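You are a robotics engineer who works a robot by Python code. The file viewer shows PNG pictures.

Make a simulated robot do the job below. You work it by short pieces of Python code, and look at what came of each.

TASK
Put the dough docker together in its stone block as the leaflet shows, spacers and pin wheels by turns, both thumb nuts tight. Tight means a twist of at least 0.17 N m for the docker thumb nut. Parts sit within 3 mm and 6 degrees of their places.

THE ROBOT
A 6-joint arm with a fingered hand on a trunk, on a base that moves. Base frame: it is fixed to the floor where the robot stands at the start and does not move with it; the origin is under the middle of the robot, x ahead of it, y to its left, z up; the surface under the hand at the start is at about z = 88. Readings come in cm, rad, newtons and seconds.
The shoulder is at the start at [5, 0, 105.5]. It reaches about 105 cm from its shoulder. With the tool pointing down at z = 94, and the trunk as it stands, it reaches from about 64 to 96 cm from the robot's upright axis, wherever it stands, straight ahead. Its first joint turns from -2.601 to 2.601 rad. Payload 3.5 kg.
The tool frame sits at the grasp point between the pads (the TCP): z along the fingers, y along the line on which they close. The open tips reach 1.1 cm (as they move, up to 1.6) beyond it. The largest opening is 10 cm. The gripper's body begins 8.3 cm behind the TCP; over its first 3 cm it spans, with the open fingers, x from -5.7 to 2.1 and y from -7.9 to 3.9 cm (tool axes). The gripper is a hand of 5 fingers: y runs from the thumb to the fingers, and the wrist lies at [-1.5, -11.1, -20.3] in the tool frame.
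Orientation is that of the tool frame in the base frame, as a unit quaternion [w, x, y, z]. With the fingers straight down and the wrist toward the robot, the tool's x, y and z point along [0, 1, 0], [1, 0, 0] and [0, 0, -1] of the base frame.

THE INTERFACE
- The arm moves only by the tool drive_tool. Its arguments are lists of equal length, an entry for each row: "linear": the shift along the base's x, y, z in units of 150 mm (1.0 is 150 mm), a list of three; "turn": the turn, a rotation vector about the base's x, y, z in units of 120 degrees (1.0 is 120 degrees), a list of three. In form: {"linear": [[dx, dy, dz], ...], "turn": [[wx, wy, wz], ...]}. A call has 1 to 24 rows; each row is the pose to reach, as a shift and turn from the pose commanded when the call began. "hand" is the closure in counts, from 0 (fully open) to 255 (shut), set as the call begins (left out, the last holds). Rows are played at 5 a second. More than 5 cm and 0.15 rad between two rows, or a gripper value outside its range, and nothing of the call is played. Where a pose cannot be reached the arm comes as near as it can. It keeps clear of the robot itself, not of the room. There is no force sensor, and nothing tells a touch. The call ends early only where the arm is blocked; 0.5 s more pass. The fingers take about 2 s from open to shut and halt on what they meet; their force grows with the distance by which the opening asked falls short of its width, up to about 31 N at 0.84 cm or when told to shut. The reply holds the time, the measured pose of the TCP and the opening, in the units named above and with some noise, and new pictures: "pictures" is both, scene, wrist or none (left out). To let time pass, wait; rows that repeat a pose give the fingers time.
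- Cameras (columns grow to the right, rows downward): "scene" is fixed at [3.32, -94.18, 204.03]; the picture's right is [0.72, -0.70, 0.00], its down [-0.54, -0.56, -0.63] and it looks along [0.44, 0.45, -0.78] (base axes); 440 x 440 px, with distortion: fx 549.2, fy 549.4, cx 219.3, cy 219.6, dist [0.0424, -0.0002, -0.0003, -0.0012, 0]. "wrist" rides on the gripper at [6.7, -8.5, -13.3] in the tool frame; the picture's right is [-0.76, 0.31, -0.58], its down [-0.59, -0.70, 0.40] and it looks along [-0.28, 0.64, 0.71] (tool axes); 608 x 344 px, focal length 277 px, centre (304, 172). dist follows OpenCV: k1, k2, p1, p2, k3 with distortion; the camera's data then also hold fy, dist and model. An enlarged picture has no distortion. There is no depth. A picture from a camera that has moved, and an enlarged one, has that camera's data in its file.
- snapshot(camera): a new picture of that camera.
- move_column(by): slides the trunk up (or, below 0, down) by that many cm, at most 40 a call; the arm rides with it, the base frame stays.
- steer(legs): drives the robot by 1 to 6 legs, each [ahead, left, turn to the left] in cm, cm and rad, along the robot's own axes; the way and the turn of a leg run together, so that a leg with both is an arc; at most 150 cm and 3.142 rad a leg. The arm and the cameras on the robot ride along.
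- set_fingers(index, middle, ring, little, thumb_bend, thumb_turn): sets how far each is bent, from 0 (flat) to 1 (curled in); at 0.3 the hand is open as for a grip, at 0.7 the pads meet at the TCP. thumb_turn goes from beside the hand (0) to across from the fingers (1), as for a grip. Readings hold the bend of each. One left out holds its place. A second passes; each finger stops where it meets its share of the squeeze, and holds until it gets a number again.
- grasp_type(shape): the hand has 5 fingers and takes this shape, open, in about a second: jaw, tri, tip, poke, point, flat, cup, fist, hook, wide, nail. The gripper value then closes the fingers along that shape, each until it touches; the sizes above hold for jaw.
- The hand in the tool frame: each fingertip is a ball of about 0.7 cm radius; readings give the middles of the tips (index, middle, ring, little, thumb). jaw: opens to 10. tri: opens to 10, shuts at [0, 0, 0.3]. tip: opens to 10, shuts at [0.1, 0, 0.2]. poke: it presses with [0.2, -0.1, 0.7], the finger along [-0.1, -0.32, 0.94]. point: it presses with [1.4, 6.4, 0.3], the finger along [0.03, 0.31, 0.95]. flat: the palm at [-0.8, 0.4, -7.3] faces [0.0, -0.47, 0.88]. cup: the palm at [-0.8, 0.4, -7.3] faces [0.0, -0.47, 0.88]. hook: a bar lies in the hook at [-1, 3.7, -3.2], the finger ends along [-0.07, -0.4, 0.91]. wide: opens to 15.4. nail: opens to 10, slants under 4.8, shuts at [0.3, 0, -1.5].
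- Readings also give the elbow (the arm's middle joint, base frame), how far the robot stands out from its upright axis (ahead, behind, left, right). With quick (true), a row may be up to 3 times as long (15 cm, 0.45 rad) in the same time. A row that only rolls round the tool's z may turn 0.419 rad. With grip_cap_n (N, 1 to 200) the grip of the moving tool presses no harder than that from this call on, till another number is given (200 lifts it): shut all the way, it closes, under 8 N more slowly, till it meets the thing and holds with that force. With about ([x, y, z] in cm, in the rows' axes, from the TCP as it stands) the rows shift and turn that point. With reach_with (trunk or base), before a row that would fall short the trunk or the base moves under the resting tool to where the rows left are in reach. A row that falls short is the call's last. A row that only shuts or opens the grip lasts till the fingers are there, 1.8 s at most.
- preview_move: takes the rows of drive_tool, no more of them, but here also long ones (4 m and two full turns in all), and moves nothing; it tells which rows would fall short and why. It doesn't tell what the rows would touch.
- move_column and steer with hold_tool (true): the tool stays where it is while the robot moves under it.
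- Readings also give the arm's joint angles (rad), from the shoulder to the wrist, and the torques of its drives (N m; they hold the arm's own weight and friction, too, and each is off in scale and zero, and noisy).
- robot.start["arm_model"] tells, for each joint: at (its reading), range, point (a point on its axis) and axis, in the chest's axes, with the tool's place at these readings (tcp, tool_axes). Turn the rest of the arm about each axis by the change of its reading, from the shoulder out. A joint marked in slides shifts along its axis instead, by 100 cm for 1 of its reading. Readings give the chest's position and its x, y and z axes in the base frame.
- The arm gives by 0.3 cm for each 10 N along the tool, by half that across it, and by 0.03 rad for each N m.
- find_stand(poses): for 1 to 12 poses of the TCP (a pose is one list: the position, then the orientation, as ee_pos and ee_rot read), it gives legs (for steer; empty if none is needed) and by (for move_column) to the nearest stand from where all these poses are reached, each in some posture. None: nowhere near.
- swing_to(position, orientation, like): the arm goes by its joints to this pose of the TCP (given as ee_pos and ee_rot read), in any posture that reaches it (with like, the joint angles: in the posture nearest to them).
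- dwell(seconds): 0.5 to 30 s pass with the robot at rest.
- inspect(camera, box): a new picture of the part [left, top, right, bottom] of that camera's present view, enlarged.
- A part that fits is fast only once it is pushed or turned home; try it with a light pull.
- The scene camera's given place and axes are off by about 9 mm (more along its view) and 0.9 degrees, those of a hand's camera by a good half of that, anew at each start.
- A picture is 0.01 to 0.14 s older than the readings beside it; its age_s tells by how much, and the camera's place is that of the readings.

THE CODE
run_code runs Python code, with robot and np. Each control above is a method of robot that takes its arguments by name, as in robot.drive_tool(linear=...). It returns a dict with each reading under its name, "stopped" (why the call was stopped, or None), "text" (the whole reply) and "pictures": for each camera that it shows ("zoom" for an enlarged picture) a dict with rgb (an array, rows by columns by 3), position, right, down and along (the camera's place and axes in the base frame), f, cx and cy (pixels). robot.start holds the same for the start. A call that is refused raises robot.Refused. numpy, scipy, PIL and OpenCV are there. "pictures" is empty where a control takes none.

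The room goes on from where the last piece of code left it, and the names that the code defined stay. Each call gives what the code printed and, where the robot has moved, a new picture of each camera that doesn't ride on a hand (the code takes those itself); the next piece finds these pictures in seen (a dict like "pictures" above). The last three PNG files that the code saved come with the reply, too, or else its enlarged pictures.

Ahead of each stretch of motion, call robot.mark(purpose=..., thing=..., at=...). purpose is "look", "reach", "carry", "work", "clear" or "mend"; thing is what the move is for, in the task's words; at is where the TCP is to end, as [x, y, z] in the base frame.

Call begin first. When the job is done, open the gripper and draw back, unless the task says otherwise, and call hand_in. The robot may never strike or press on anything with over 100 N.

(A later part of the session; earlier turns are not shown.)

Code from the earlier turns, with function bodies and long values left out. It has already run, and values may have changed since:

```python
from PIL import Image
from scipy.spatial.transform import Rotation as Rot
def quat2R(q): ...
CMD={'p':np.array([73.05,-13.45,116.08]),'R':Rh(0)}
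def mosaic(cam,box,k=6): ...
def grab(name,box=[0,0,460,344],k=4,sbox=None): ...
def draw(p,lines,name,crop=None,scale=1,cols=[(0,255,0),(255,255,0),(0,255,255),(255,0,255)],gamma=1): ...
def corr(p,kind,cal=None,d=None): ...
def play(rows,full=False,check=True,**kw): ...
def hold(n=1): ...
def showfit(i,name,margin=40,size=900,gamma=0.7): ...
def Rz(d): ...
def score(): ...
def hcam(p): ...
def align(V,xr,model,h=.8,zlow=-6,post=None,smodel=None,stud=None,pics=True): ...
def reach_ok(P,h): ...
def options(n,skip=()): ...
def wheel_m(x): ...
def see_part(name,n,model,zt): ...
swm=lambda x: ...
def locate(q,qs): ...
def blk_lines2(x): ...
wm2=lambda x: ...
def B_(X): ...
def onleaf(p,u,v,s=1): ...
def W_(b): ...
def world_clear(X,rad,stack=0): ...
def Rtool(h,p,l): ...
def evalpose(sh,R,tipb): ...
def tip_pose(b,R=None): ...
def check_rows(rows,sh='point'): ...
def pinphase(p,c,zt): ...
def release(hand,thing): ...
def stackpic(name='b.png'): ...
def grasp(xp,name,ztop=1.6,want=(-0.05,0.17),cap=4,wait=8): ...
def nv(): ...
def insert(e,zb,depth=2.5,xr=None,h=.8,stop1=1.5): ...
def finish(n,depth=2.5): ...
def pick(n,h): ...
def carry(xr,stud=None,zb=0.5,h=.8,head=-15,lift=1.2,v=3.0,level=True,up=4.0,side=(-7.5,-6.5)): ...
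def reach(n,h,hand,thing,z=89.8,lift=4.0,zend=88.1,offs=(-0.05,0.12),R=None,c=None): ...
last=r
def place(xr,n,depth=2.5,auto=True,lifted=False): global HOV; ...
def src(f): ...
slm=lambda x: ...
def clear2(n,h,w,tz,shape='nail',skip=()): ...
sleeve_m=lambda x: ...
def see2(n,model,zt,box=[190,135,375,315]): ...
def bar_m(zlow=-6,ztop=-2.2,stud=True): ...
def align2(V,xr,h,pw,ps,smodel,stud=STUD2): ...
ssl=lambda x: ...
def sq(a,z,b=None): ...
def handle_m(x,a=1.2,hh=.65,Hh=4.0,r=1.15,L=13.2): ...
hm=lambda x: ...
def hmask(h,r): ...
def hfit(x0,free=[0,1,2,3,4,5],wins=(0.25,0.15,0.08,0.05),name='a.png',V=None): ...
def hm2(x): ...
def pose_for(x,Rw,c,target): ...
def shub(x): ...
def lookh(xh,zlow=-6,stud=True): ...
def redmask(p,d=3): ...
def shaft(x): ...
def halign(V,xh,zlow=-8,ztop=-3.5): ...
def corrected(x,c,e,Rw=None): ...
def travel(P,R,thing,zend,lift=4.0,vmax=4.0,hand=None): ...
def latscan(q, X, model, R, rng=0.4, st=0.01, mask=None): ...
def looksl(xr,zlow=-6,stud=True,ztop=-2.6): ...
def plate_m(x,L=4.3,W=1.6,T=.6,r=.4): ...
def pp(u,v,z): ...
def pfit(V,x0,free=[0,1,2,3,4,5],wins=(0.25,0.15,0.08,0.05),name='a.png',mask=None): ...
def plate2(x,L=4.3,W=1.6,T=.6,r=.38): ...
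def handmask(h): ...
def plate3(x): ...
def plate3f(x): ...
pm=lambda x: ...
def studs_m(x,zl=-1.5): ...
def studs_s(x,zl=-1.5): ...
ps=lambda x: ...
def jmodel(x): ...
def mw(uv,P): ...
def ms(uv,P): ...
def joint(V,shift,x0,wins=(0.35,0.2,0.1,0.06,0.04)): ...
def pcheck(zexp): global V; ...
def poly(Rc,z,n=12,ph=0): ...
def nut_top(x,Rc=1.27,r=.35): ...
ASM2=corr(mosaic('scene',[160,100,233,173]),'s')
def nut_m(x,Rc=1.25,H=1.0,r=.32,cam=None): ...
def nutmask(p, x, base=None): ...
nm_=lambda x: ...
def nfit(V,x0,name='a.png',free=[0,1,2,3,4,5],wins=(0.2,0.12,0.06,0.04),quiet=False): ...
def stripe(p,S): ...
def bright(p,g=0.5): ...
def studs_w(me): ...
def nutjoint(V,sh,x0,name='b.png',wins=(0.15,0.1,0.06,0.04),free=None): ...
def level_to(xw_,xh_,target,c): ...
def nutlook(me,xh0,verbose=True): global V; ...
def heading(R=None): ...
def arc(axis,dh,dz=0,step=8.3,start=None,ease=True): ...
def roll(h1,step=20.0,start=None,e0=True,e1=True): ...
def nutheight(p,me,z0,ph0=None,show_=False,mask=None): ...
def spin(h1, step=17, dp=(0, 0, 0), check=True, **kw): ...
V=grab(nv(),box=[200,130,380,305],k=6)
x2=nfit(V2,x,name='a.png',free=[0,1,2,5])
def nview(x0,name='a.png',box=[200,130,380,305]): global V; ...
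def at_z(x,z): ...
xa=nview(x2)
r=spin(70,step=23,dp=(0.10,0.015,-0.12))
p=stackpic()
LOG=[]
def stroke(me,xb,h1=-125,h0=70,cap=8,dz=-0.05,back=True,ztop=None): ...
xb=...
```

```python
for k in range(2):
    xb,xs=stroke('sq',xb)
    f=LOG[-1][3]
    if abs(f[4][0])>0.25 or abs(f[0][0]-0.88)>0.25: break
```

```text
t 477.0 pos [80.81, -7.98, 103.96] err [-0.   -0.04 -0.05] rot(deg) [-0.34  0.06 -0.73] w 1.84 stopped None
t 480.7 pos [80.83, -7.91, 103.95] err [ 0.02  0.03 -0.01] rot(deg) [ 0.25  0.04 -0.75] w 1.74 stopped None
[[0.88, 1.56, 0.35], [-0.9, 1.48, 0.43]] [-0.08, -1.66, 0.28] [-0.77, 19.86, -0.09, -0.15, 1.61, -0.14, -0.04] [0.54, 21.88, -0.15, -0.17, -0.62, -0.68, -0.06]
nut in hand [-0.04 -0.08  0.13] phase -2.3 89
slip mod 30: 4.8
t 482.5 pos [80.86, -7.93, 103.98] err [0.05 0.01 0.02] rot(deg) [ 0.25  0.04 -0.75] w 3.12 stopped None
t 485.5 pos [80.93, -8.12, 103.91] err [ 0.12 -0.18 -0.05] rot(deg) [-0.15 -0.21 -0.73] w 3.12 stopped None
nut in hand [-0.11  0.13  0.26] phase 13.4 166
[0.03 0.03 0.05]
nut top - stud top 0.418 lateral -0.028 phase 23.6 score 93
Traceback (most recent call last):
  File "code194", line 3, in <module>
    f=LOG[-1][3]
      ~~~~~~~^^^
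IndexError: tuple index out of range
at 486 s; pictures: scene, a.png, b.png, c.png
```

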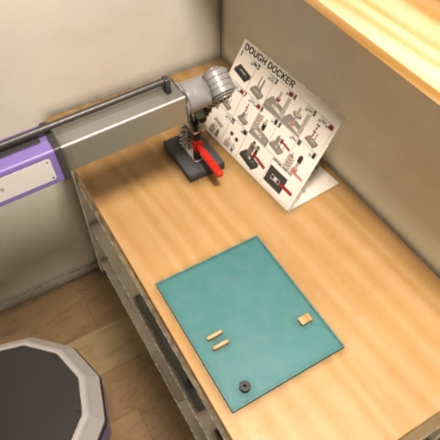

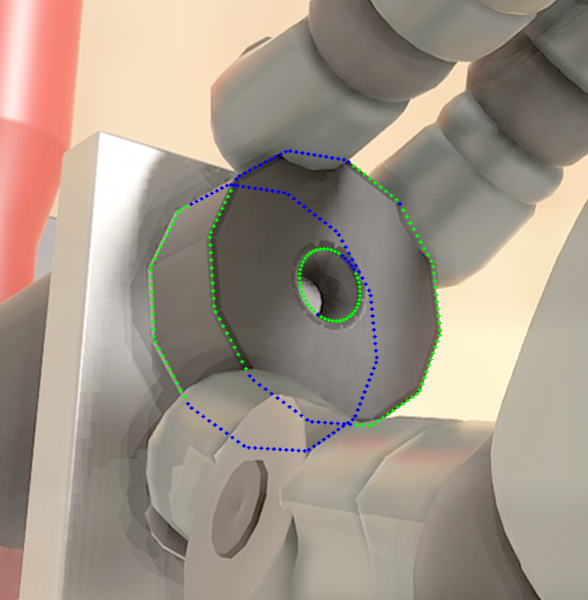

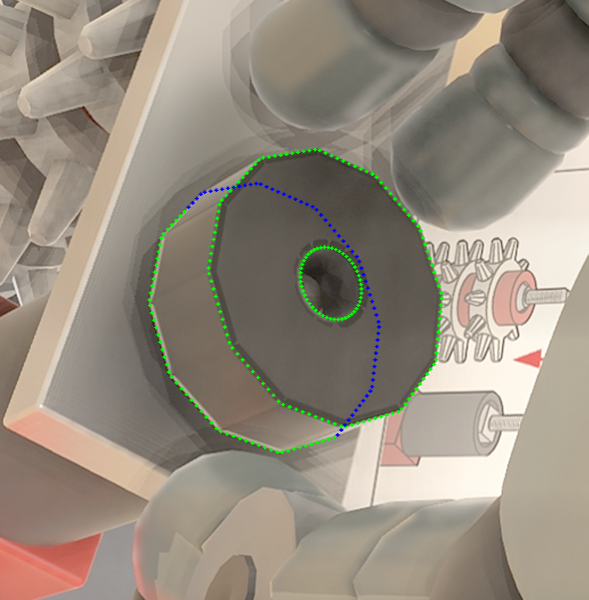

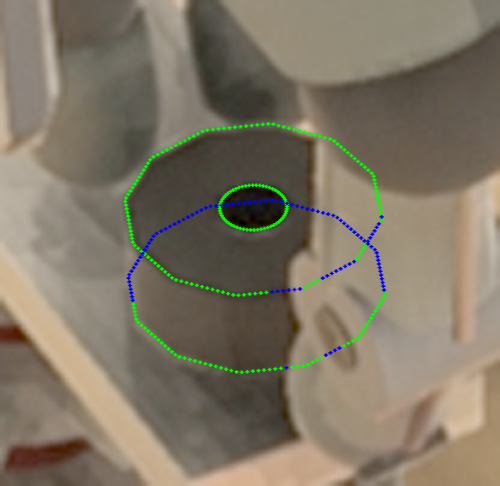

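```python
NLOG=[]
def stroke(me,xb,h1=-125,h0=70,cap=8,dz=-0.11,up=0.06,back=True,dp=(0,0)):
    r=play(hold(1),hand=255,grip_cap_n=cap,check=False); tq0=r['joint torques']
    r=spin(h1,dp=(0,0,dz)); tq=r['joint torques']; f=r['fingertips']; print(f[:2],f[4],tq0,tq)
    x=nview(xb,name='a.png'); slip=(np.degrees(x[5]-xb[5])+15)%30-15; print('slip mod 30: %.1f'%slip); NLOG.append((me,tq0,tq,f,slip))
    if not back or abs(f[4][0])>0.25 or abs(f[0][0]-0.88)>0.25: print('holding'); return x,None
    r=play(hold(1),hand=172,check=False); r=spin(h0,step=23,dp=(*dp,up))
    xb=nview(np.r_[-0.15,0.08,0.28,0,0,np.radians((np.degrees(x[5])-(h0-h1)+15)%30-15)],name='b.png'); print(at_z(xb,0.05))
    xs=nutheight(corr(mosaic('scene',[160,100,233,173]),'s'),me,CMD['p'][2],ph0=(np.degrees(xb[5])+h0)%30); return xb,xs
for k in range(2):
    xb,xs=stroke('sq',xb)
    if xs is None: break
```

```text
t 486.7 pos [80.86, -7.98, 103.83] err [ 0.05 -0.04 -0.13] rot(deg) [-0.15 -0.21 -0.73] w 1.9 stopped None
t 489.7 pos [80.86, -8.1, 103.9] err [ 0.05 -0.16  0.05] rot(deg) [-0.07  0.14 -0.64] w 1.69 stopped None
[[0.85, 1.4, 0.41], [-0.95, 1.38, 0.46]] [-0.16, -1.84, 0.31] [0.6, 19.25, -0.44, -0.26, 1.19, -0.27, -0.06] [-0.21, 19.58, -0.33, 0.42, -0.06, -0.63, -0.1]
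nut in hand [-0.15 -0.01  0.27] phase -6.3 88
slip mod 30: 10.3
t 491.5 pos [80.82, -8.1, 103.95] err [ 0.01 -0.16  0.1 ] rot(deg) [-0.07  0.14 -0.53] w 3.22 stopped None
t 494.0 pos [80.9, -7.97, 104.07] err [ 0.09 -0.03  0.16] rot(deg) [-0.36 -0.05 -0.73] w 3.22 stopped None
nut in hand [-0.15 -0.01  0.21] phase 9.1 157
[-0.05 -0.09  0.05]
nut top - stud top 0.377 lateral -0.024 phase 19.7 score 66
t 495.2 pos [80.92, -7.92, 103.94] err [0.11 0.02 0.03] rot(deg) [-0.23  0.04 -0.73] w 2.03 stopped None
t 498.3 pos [80.83, -8.0, 103.88] err [ 0.02 -0.06  0.08] rot(deg) [ 0.14  0.07 -0.75] w 1.75 stopped None
[[0.94, 1.44, 0.29], [-0.91, 1.47, 0.43]] [0.01, -1.81, 0.21] [0.39, 19.16, 0.07, 0.08, 1.37, -0.11, -0.13] [-0.08, 18.72, -0.12, 0.06, -0.06, -0.49, -0.17]
nut in hand [-0.16 -0.02  0.23] phase 9.8 93
slip mod 30: 0.7
t 500.1 pos [80.83, -7.98, 103.86] err [ 0.02 -0.04  0.06] rot(deg) [ 0.18  0.18 -0.53] w 3.31 stopped None
t 502.5 pos [80.84, -8.1, 103.68] err [ 0.03 -0.16 -0.18] rot(deg) [-0.31 -0.41 -0.73] w 3.31 stopped None
nut in hand [-0.06  0.15  0.32] phase -6.1 165
[0.12 0.01 0.05]
nut top - stud top 0.324 lateral -0.024 phase 26.6 score 87
at 503 s; pictures: scene, a.png, b.png, c.png
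```

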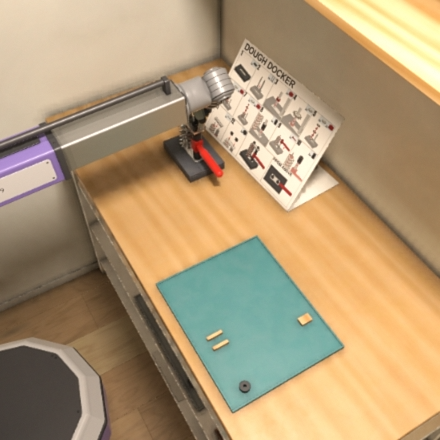

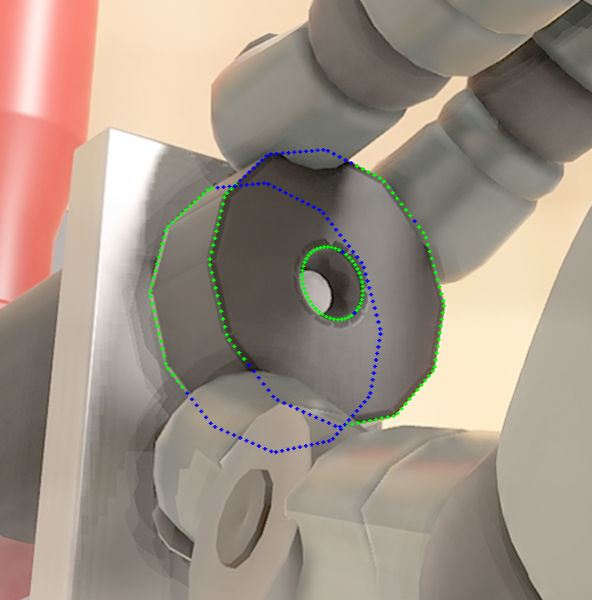

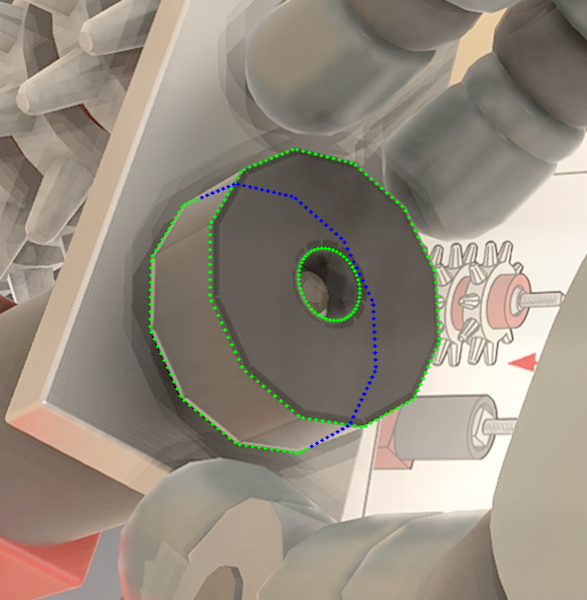

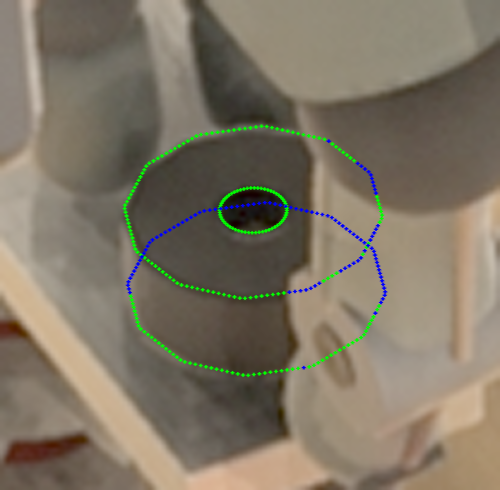

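```python
xb,xs=stroke('sq',xb); stackpic('c.png');
```

```text
t 504.1 pos [80.84, -8.08, 103.65] err [ 0.03 -0.14 -0.21] rot(deg) [-0.06 -0.34 -0.73] w 1.9 stopped None
t 507.2 pos [80.7, -7.97, 103.79] err [-0.11 -0.03  0.04] rot(deg) [-0.07  0.14 -0.75] w 1.81 stopped None
[[0.83, 1.01, 0.27], [-0.86, 1.6, 0.37]] [0.45, -1.38, 0.23] [0.82, 19.43, -0.35, -0.35, 1.22, -0.19, -0.17] [-2.24, 18.25, -0.52, 0.08, 0.58, -0.61, -0.12]
nut in hand [ 0.7  -0.47 -0.95] phase -5.3 50
slip mod 30: 0.8
holding
at 507 s; pictures: scene, a.png, c.png
```

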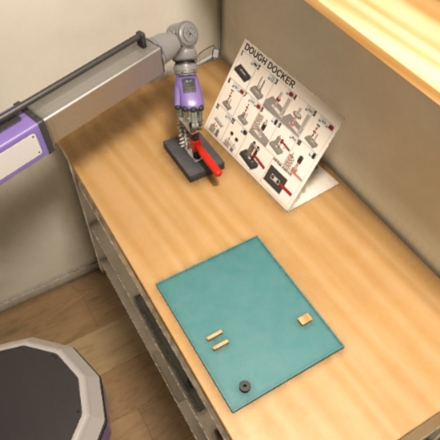

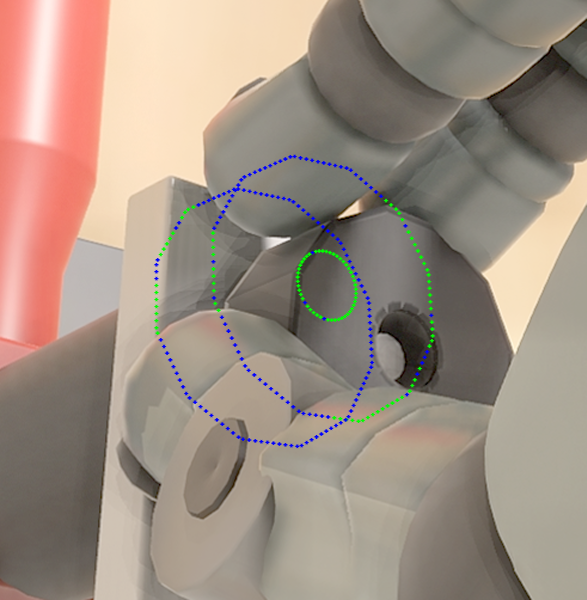

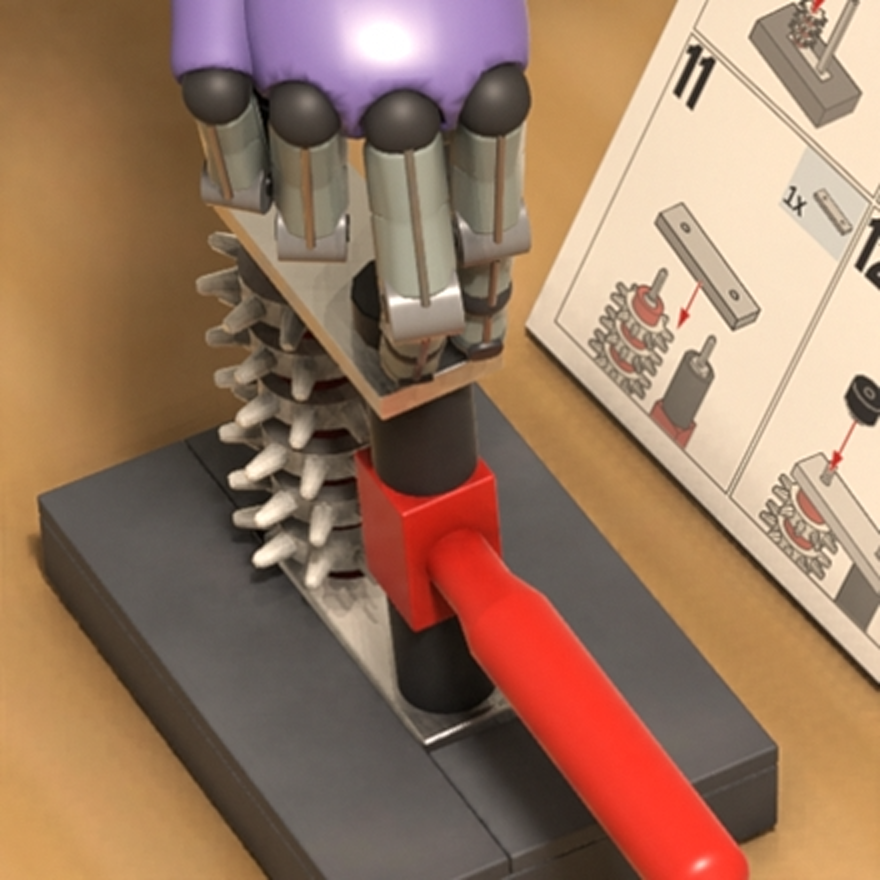

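```python
robot.mark(purpose='mend',thing='thumb nut',at=[float(v) for v in CMD['p']])
r=play(hold(2),hand=172,check=False); print(r['fingertips'],r['joint torques'])
xa=nview(np.r_[-0.15,0.08,0.28,0,0,0]); print(at_z(xa,0.08)); stackpic();
```

```text
t 509.0 pos [80.74, -7.98, 103.61] err [-0.07 -0.04 -0.14] rot(deg) [-0.04  0.25 -0.75] w 3.22 stopped None
[[0.83, 2.26, 0.38], [-0.77, 2.23, 0.44], [-2.34, -1.68, -4.31], [-3.27, -1.59, -5.16], [0.0, -2.38, 0.28]] [0.25, 19.67, -0.04, -0.36, -0.22, -0.67, -0.13]
nut in hand [-0.23  0.06  0.29] phase -12.9 140
[-0.09 -0.04  0.08]
at 509 s; pictures: scene, a.png, b.png
```

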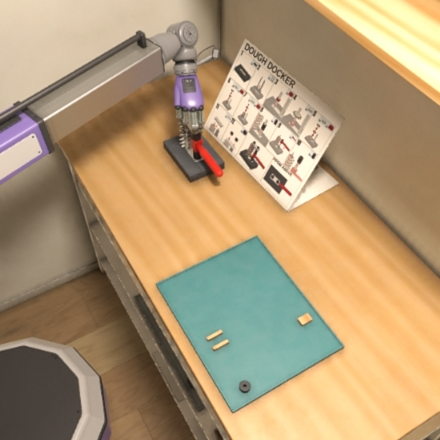

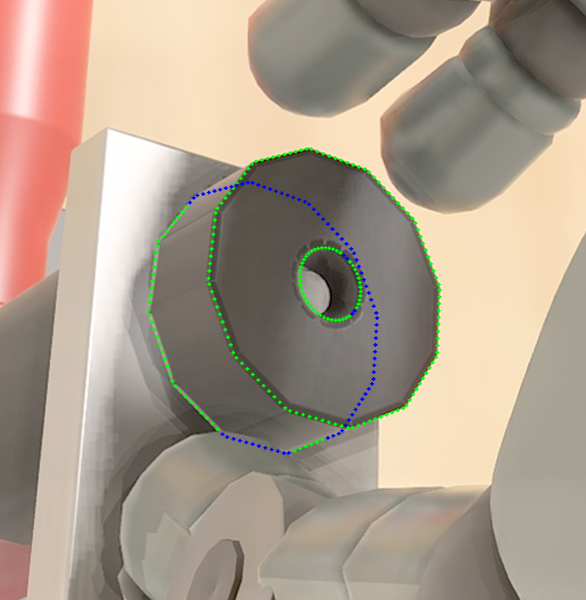

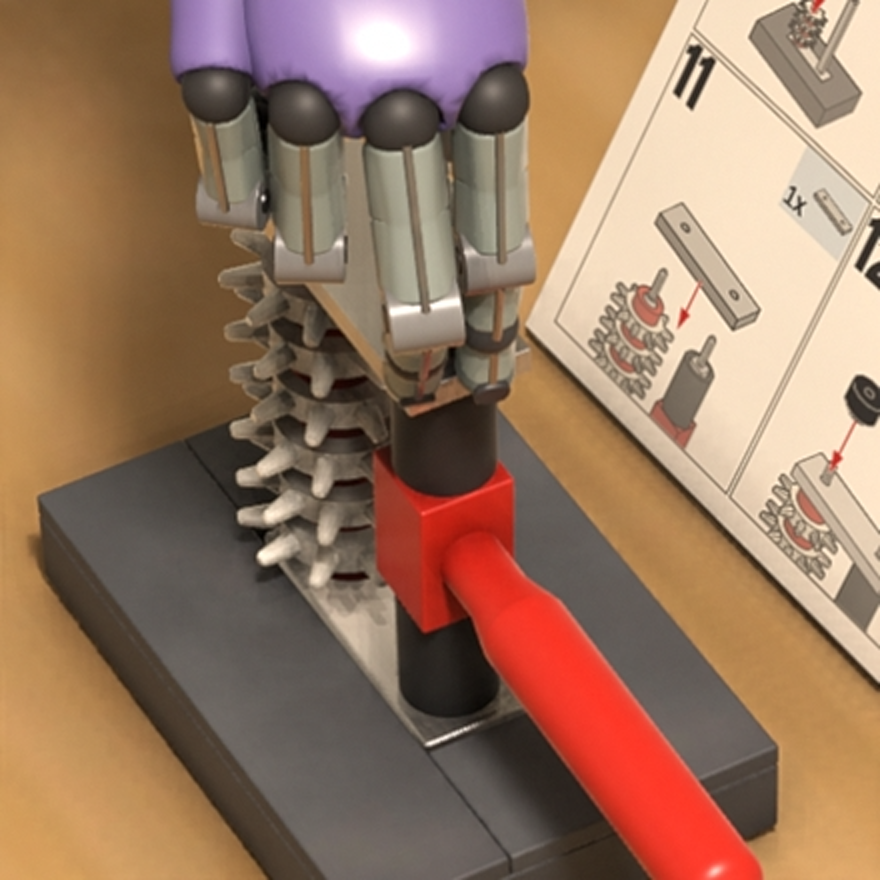

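```python
def sample(n=30):
    T=[];F=[];C=[];J=[]
    for k in range(n):
        r=robot.snapshot(camera='wrist')
        if 'joint torques' not in r: print(r.keys(),r['text']); return None
        T.append(r['joint torques']); F.append(r['fingertips']); C.append(r['clock']); J.append(r['joint angles'])
    return np.array(T),np.array(F),np.array(C),np.array(J)
o=sample(20)
if o: print(o[0].mean(0),o[0].std(0),o[2][[0,-1]],o[1].std(0)[[0,1,4]])
p=corr(mosaic('scene',[160,100,233,173]),'s')
Image.fromarray(np.hstack([draw(q_,[],None,crop=[160,280,290,390],scale=5,gamma=0.6) for q_ in(ASM2,p)])).save('a.png')
```

```text
dict_keys(['stopped', 'text', 'taken', 'pictures']) taken
at 509 s; pictures: a.png
```

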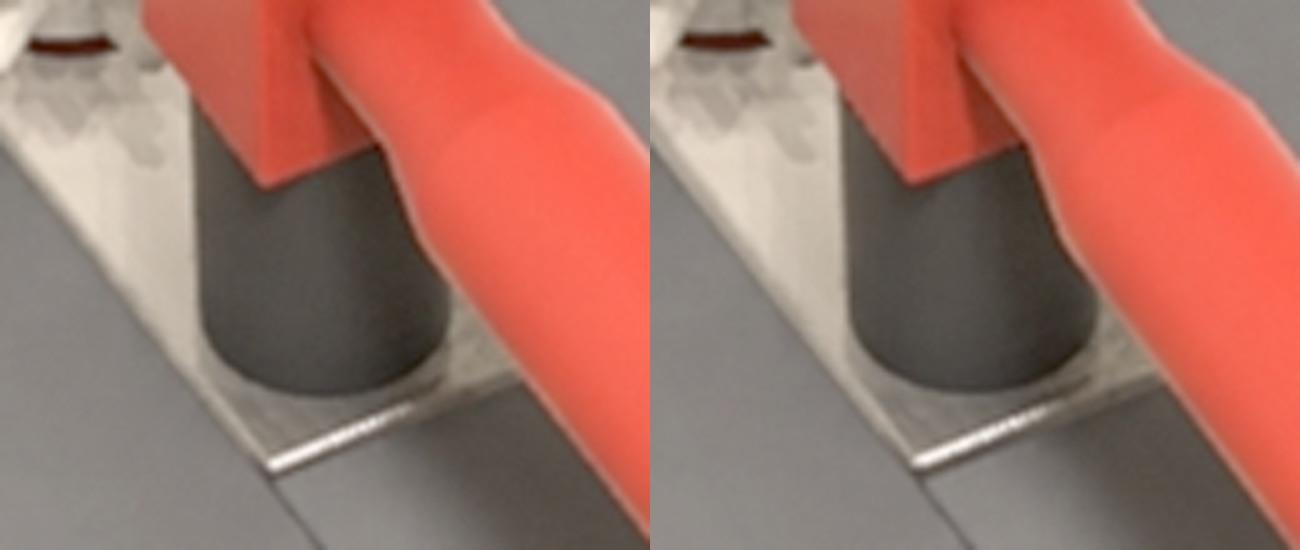

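```python
AM=robot.start['arm_model']
def jac(qj):
    P=[np.array(p,float) for p in AM['point']]; A=[np.array(a,float) for a in AM['axis']]; tcp=np.array(AM['tcp'],float)
    for i in range(7):
        dq=qj[i]-AM['at'][i]
        if not A[i].any(): continue
        if AM['slides'][i]:
            for j in range(i+1,7): P[j]=P[j]+A[i]*100*dq
            tcp=tcp+A[i]*100*dq
        else:
            R=Rot.from_rotvec(A[i]/np.linalg.norm(A[i])*dq)
            for j in range(i+1,7): P[j]=P[i]+R.apply(P[j]-P[i]); A[j]=R.apply(A[j])
            tcp=P[i]+R.apply(tcp-P[i])
    J=np.zeros((7,6))
    for i in range(7):
        if not A[i].any(): continue
        J[i]=np.r_[A[i],0,0,0] if AM['slides'][i] else np.r_[np.cross(A[i],(tcp-P[i])/100),A[i]]
    return J,tcp
J,tcp=jac(last['joint angles']); print(tcp+last['chest position'],last['ee_pos']); print(np.round(J,3))
SIG=np.array([.5,.5,.3,.4,.13,.1,.045])
def wrench(dT,qj,n=1):
    # what the hand exerts: forces (N) and torques (N m), base axes; weak priors on tipping torques and the slide
    J,_=jac(qj); use=[0,1,4,5,6]; W=1/(SIG[use]/np.sqrt(n)+np.array([.15,.15,.03,.03,.008]))
    A=np.vstack([J[use]*W[:,None],np.diag(1/np.array([6,6,10,.04,.04,1.]))]); b=np.r_[np.array(dT)[use]*W,np.zeros(6)]
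    C=np.linalg.inv(A.T@A); return C@A.T@b,np.sqrt(np.diag(C))
base=np.array([0.05,19.8,-.25,-.2,-.23,-.62,-.094])
print(wrench(np.array([-2.24,18.25,-0.52,0.08,0.58,-0.61,-0.12])-base,last['joint angles']))
print(wrench(np.zeros(7),last['joint angles'],8)[1])
```

```text
[ 80.88  -7.99 104.  ] [80.74, -7.98, 103.61]
[[-0.08 -0.76 -0.    0.    0.   -1.  ]
 [ 0.17  0.    0.76  0.02 -1.   -0.  ]
 [ 0.    0.    0.    0.    0.    0.  ]
 [ 1.    0.02  0.04  0.    0.    0.  ]
 [-0.    0.2  -0.1   1.    0.02  0.04]
 [ 0.23 -0.03 -0.04 -0.   -0.85  0.52]
 [ 0.02 -0.03  0.01 -0.35 -0.49 -0.8 ]]
(array([ 0.23,  3.05, -2.1 , -0.  , -0.  , -0.1 ]), array([0.6 , 0.62, 0.78, 0.04, 0.04, 0.07]))
[0.35 0.32 0.39 0.04 0.04 0.04]
at 509 s; pictures: none, as the robot has not moved
```

```python
robot.mark(purpose='work',thing='thumb nut',at=[float(v) for v in CMD['p']])
r=spin(12,step=23,dp=(0,0.02,0.03)); print(r['fingertips'],r['joint torques']); B0=[r['joint torques']]
xb=nview(np.r_[-0.15,0.08,0.28,0,0,0],name='a.png'); print(at_z(xb,0.08))
p=stackpic(); xs=nutheight(corr(p,'s'),'sq',103.8,ph0=(np.degrees(xb[5])+12)%30)
```

```text
t 511.1 pos [80.79, -7.95, 103.81] err [-0.02 -0.03  0.03] rot(deg) [-0.25  0.06 -0.39] w 3.22 stopped None
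[[0.83, 2.26, 0.38], [-0.77, 2.23, 0.44], [-2.31, -1.59, -4.18], [-3.29, -1.69, -4.97], [0.0, -2.38, 0.28]] [0.03, 17.04, -0.4, -0.2, 0.8, 0.36, -0.1]
nut in hand [-0.12  0.11  0.34] phase 0.1 147
[ 0.05 -0.02  0.08]
nut top - stud top 0.342 lateral -0.010 phase 11.3 score 94
at 511 s; pictures: scene, a.png, b.png, c.png
```

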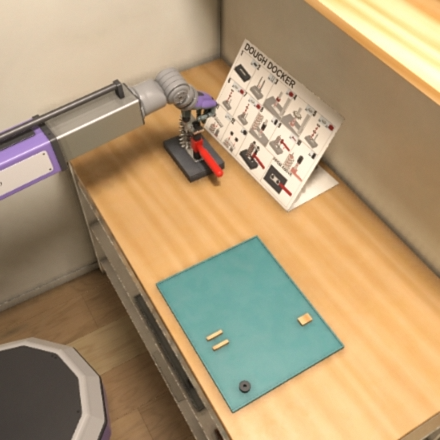

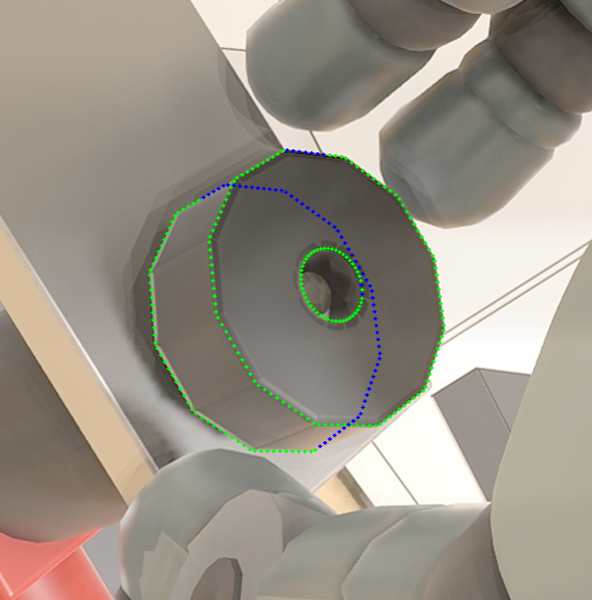

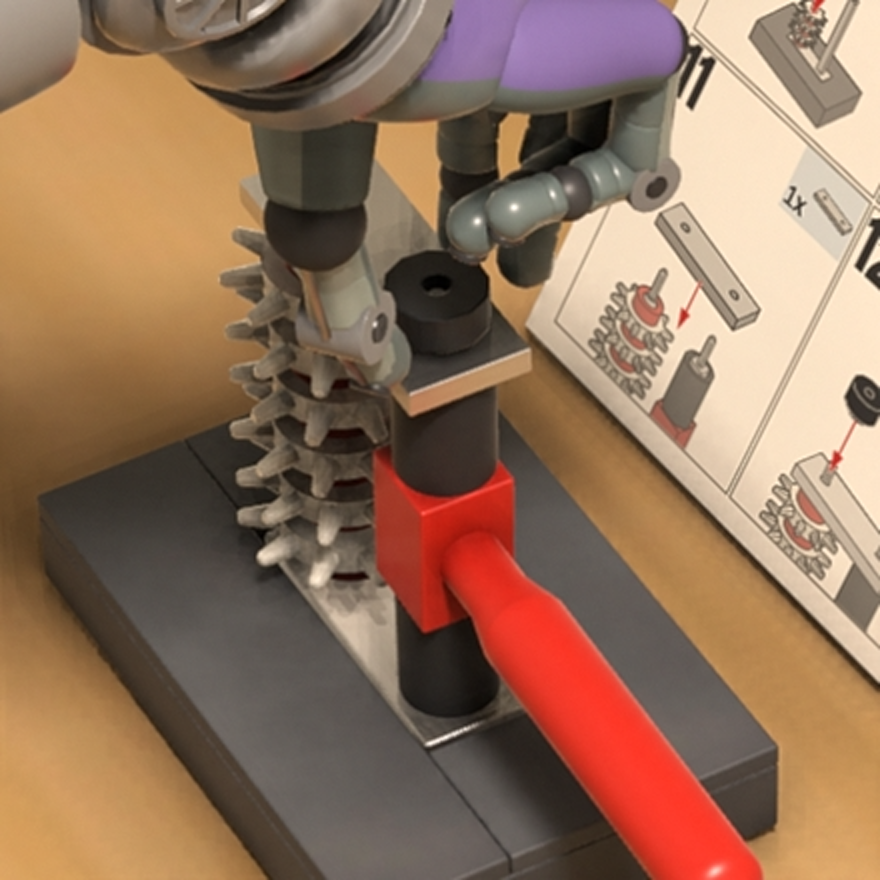

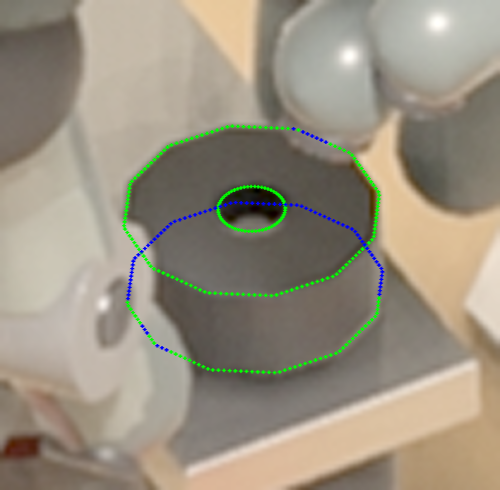

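```python
def baseline(h): return np.array([0.05,np.interp(h,[-86,-45,-15,12,70],[18.44,17.3,16.9,17.1,18.3]),-.25,-.35,np.interp(h,[-86,-45,-15,12,70],[-.4,-.12,.33,.8,1.35]),np.interp(h,[-86,-45,-15,12,70],[-.13,.38,.53,.36,-.17]),-.094])
def gauge(n=3,b=None):
    T=[last['joint torques']]+[robot.dwell(seconds=0.5)['joint torques'] for k in range(n-1)]; T=np.array(T); b=baseline(heading()) if b is None else b
    w,s=wrench(T.mean(0)-b,last['joint angles'],n); Q=Rz(heading()).inv(); print('last joint',T[:,6].tolist(),'force(hand axes)',Q.apply(w[:3]).round(1),'twist %.3f +- %.3f'%(-w[5],s[5])); return T
def nstate(x0,name='a.png'):
    x=nview(x0,name=name); f=last['fingertips']; print(f[:2],f[4],'world phase %.1f'%((np.degrees(x[5])+heading()+np.degrees((quat2R(last['ee_rot'])*CMD['R'].inv()).as_rotvec()[2]))%30)); return x
r=play([(CMD['p']+Rz(12).apply([0.05,0,-0.08]),CMD['R'])]*3,hand=255,grip_cap_n=24,check=False); gauge(1); x1=nstate(xb,'a.png')
r=spin(2,dp=(0,0,-0.12)); gauge(3); x2=nstate(x1+[0,0,0,0,0,np.radians(5)],'b.png'); stackpic('c.png');
```

```text
t 512.7 pos [80.79, -7.96, 103.77] err [-0.07 -0.05  0.07] rot(deg) [-0.09  0.07 -0.55] w 1.74 stopped None
last joint [-0.11] force(hand axes) [0.3 0.1 0.6] twist -0.035 +- 0.073
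nut in hand [-0.28  0.19  0.39] phase 0.3 104
[[1.01, 1.35, 0.29], [-0.91, 1.25, 0.26]] [0.03, -1.79, 0.22] world phase 11.7
t 513.6 pos [80.88, -7.8, 103.66] err [0.02 0.11 0.08] rot(deg) [-0.08  0.08 -0.54] w 1.67 stopped None
last joint [-0.12, 0.01, -0.03] force(hand axes) [-0.5  0.  -2.5] twist 0.093 +- 0.051
nut in hand [-0.24  0.15  0.42] phase 9.6 93
[[0.87, 1.3, 0.37], [-1.01, 1.28, 0.31]] [-0.2, -1.65, 0.24] world phase 11.1
at 515 s; pictures: scene, a.png, b.png, c.png
```

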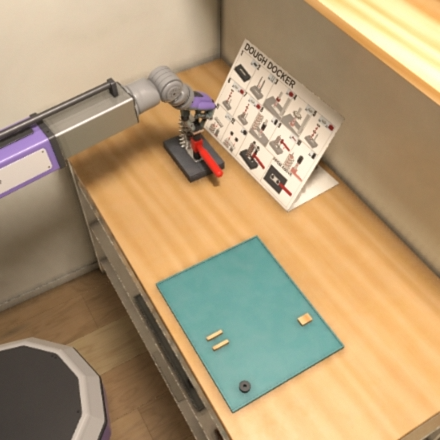

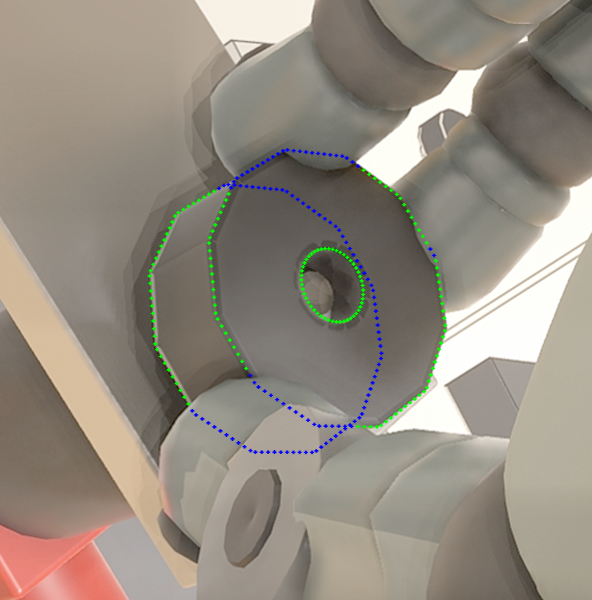

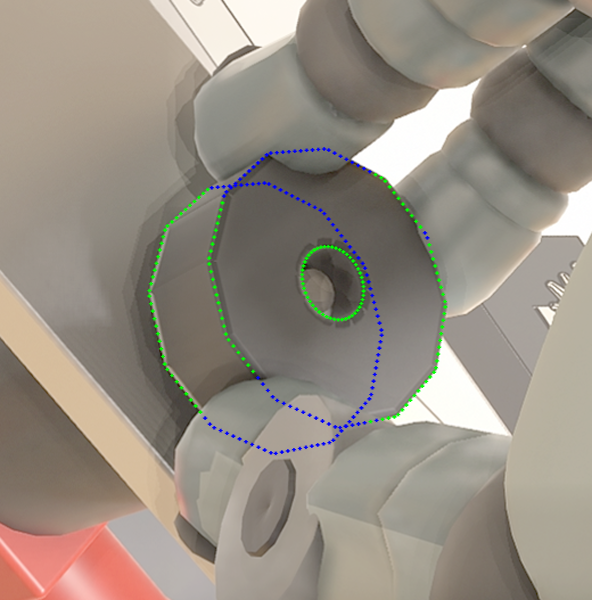

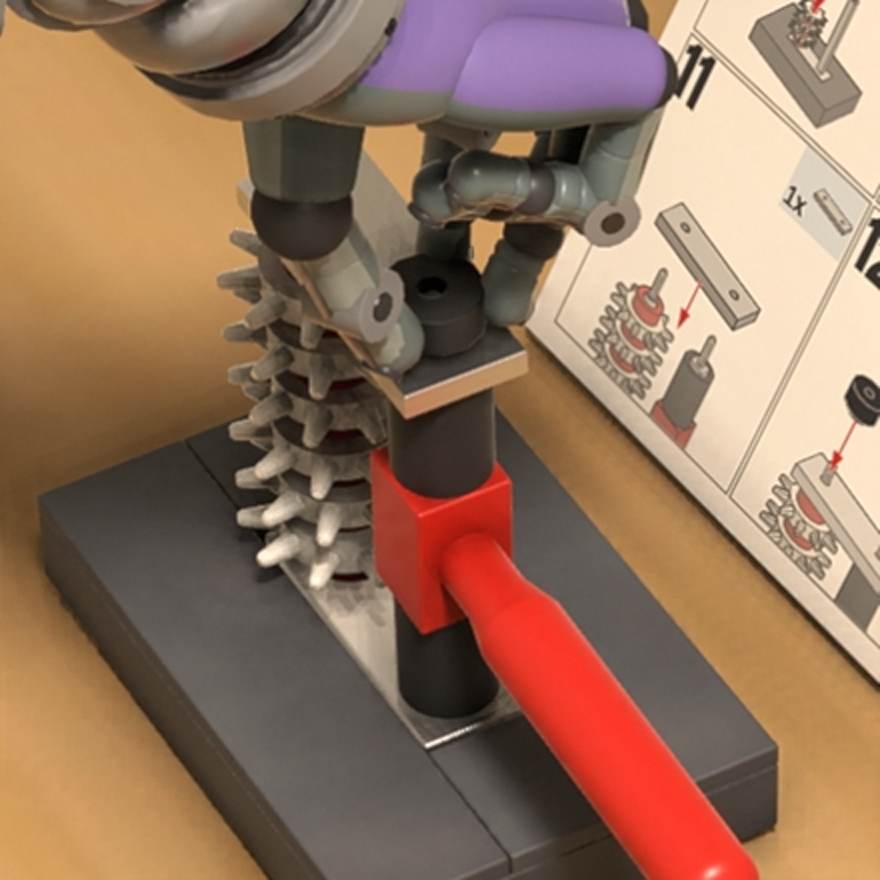

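```python
r=spin(-10,dp=(0,0,-0.05)); gauge(4); x3=nstate(x2+[0,0,0,0,0,np.radians(8)],'b.png'); stackpic('c.png');
```

```text
t 515.6 pos [81.06, -7.94, 103.63] err [ 0.2  -0.03  0.1 ] rot(deg) [ 0.01  0.16 -0.39] w 1.3 stopped None
last joint [0.04, 0.15, 0.08, 0.15] force(hand axes) [-0.4  2.5 -1.3] twist 0.169 +- 0.047
nut in hand [-0.25  0.23  0.39] phase -10.5 104
[[0.52, 1.45, 0.34], [-0.89, 1.15, 0.23]] [-0.45, -1.72, 0.15] world phase 9.1
at 517 s; pictures: scene, b.png, c.png
```

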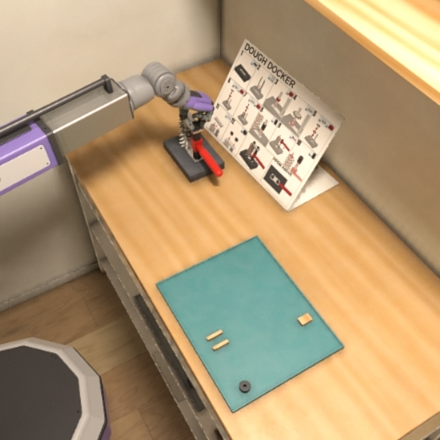

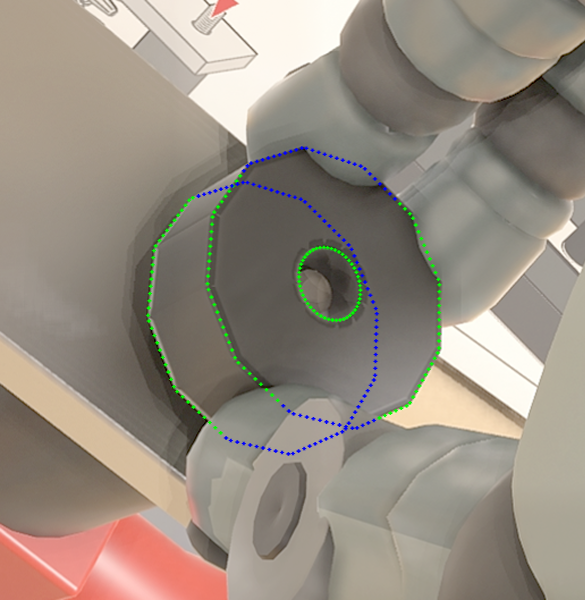

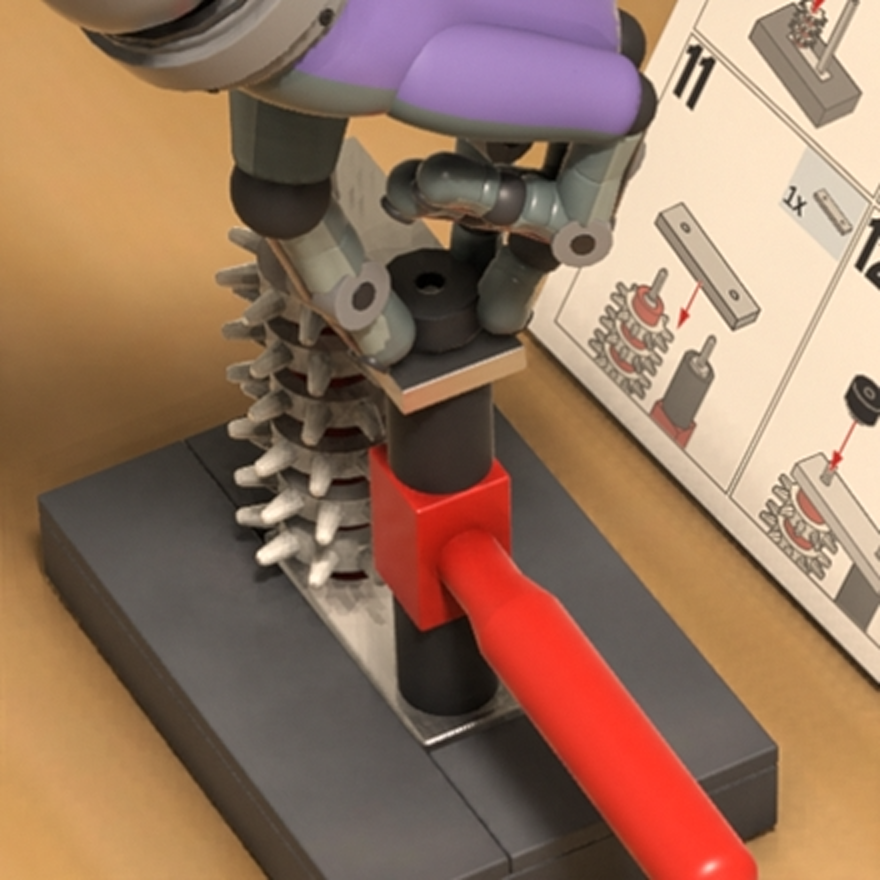

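```python
r=spin(-20,dp=Rz(-15).apply([0.03,-0.15,-0.05])); gauge(4); x4=nstate(x3+[0,0,0,0,0,np.radians(5)],'b.png'); stackpic('c.png');
```

```text
t 518.0 pos [80.92, -8.13, 103.55] err [ 0.07 -0.07  0.07] rot(deg) [ 0.   0.  -0.2] w 1.36 stopped None
last joint [0.07, 0.17, 0.07, 0.11] force(hand axes) [-0.6  1.3 -2.6] twist 0.236 +- 0.046
nut in hand [-0.22  0.27  0.37] phase -8.9 90
[[0.6, 1.48, 0.4], [-1.01, 1.2, 0.19]] [-0.13, -1.7, 0.3] world phase 0.8
at 519 s; pictures: scene, b.png, c.png
```

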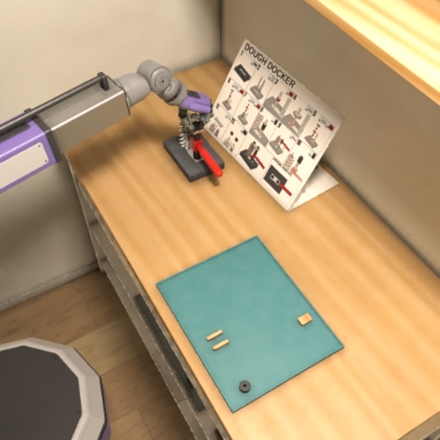

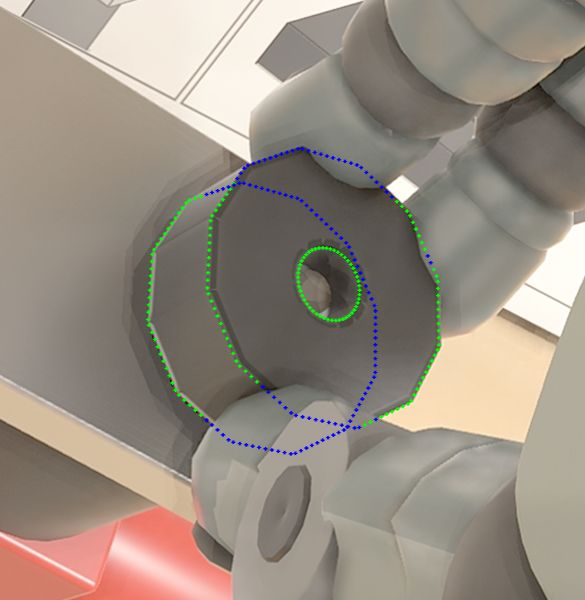

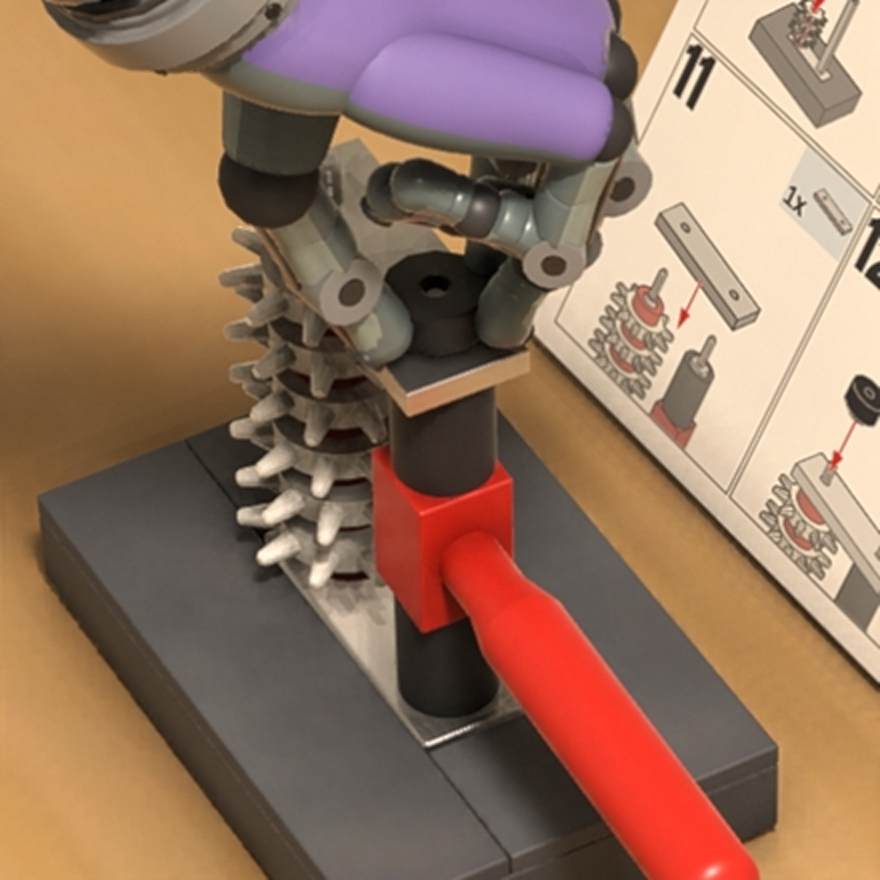

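```python
r=spin(-34,dp=Rz(-25).apply([0.03,-0.05,-0.03])); T1=gauge(5); x5=nstate(x4+[0,0,0,0,0,np.radians(3)],'b.png'); stackpic('c.png');
```

```text
t 520.3 pos [80.9, -8.32, 103.74] err [ 0.04 -0.2   0.29] rot(deg) [ 0.    0.   -0.46] w 1.25 stopped None
last joint [0.16, -0.02, -0.07, -0.05, -0.03] force(hand axes) [-0.6  0.9 -0.3] twist 0.093 +- 0.042
nut in hand [-0.43  0.39  0.55] phase 11.4 51
[[0.6, 1.7, 0.42], [-0.9, 0.6, 0.13]] [-0.03, -1.39, 0.07] world phase 7.0
at 523 s; pictures: scene, b.png, c.png
```

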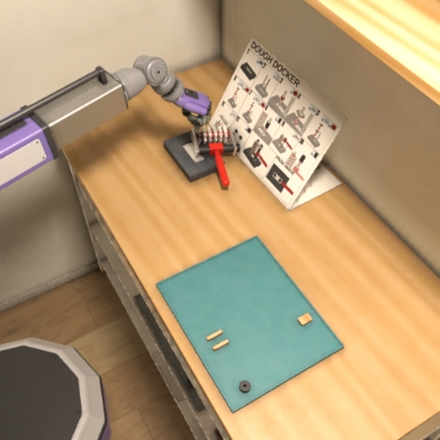

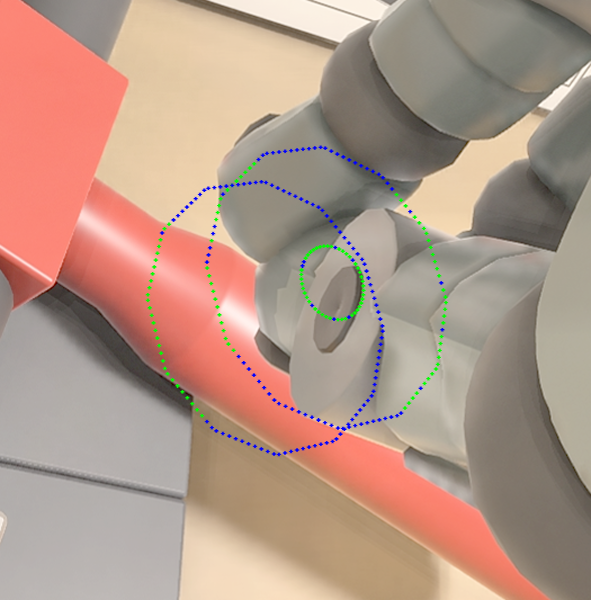

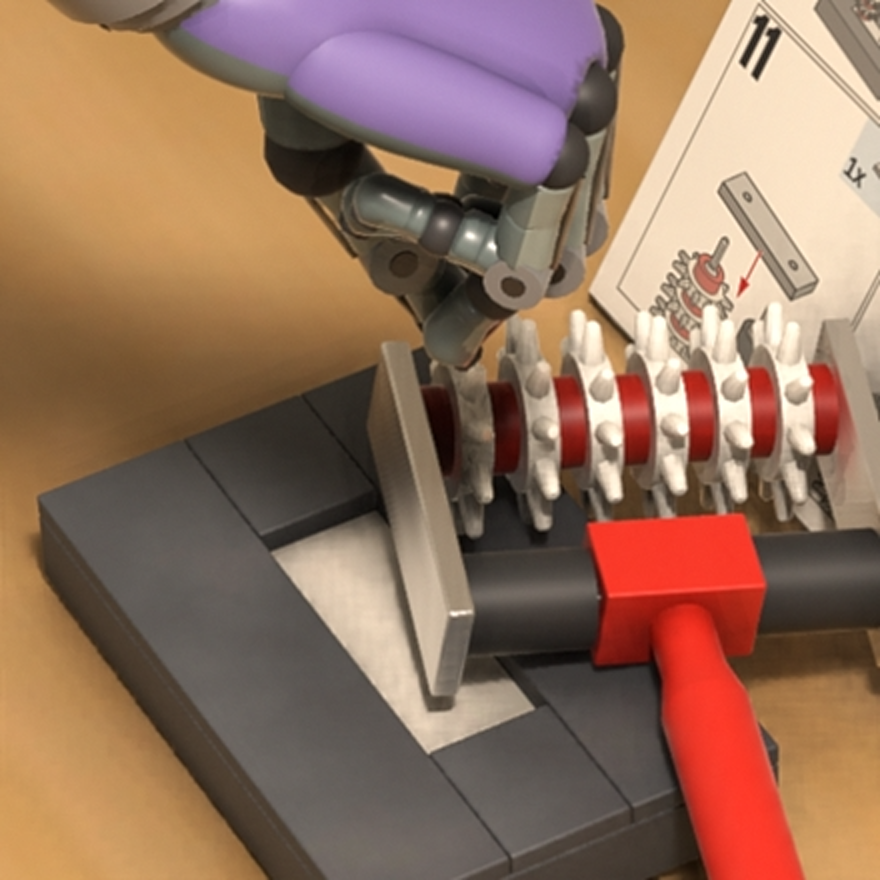

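```python
TS=corr(mosaic('scene',[160,105,270,200]),'s'); draw(TS,[],'a.png',scale=1.8)
V=grab(nv(),box=[0,0,608,344],k=3); TV=V; draw(V['w'],[],'b.png',scale=0.8)
p=mosaic('scene',[150,30,360,230],3); draw(p,[],'c.png',scale=1.6); print(last['text'])
```

```text
clock: 520.3
ee_pos: [80.9, -8.32, 103.74]
ee_rot: [0.0, 0.885, 0.466, 0.0]
gripper_width: 1.25
shape: tri
bend: [0.61, 0.71, 1.0, 1.0, 0.65, 1.0]
fingertips: [[0.6, 1.7, 0.42], [-0.9, 0.6, 0.13], [-2.27, -1.88, -5.58], [-3.14, -1.69, -6.31], [-0.03, -1.39, 0.07]]
joint angles: [0.049, 1.62, 0.0, 0.18, -0.367, -1.077, 0.635]
joint torques: [-3.11, 14.76, -0.43, 1.42, 0.94, 0.31, 0.16]
elbow: [61.12, -3.1, 123.87]
joints allow a turn about the tool's z of: [1.571, -1.745]
trunk travel left (down, up): [-70.5, 0.5]
robot x, y, heading: [0.25, 0.12, -0.002]
stands out: [85.1, 31.0, 31.0, 31.0]
chest position: [-0.01, -0.06, 120.76]
chest axes: [[1.0, -0.0002, -0.0004], [0.0002, 1.0, -0.0002], [0.0004, 0.0002, 1.0]]
at 523 s; pictures: a.png, b.png, c.png
```

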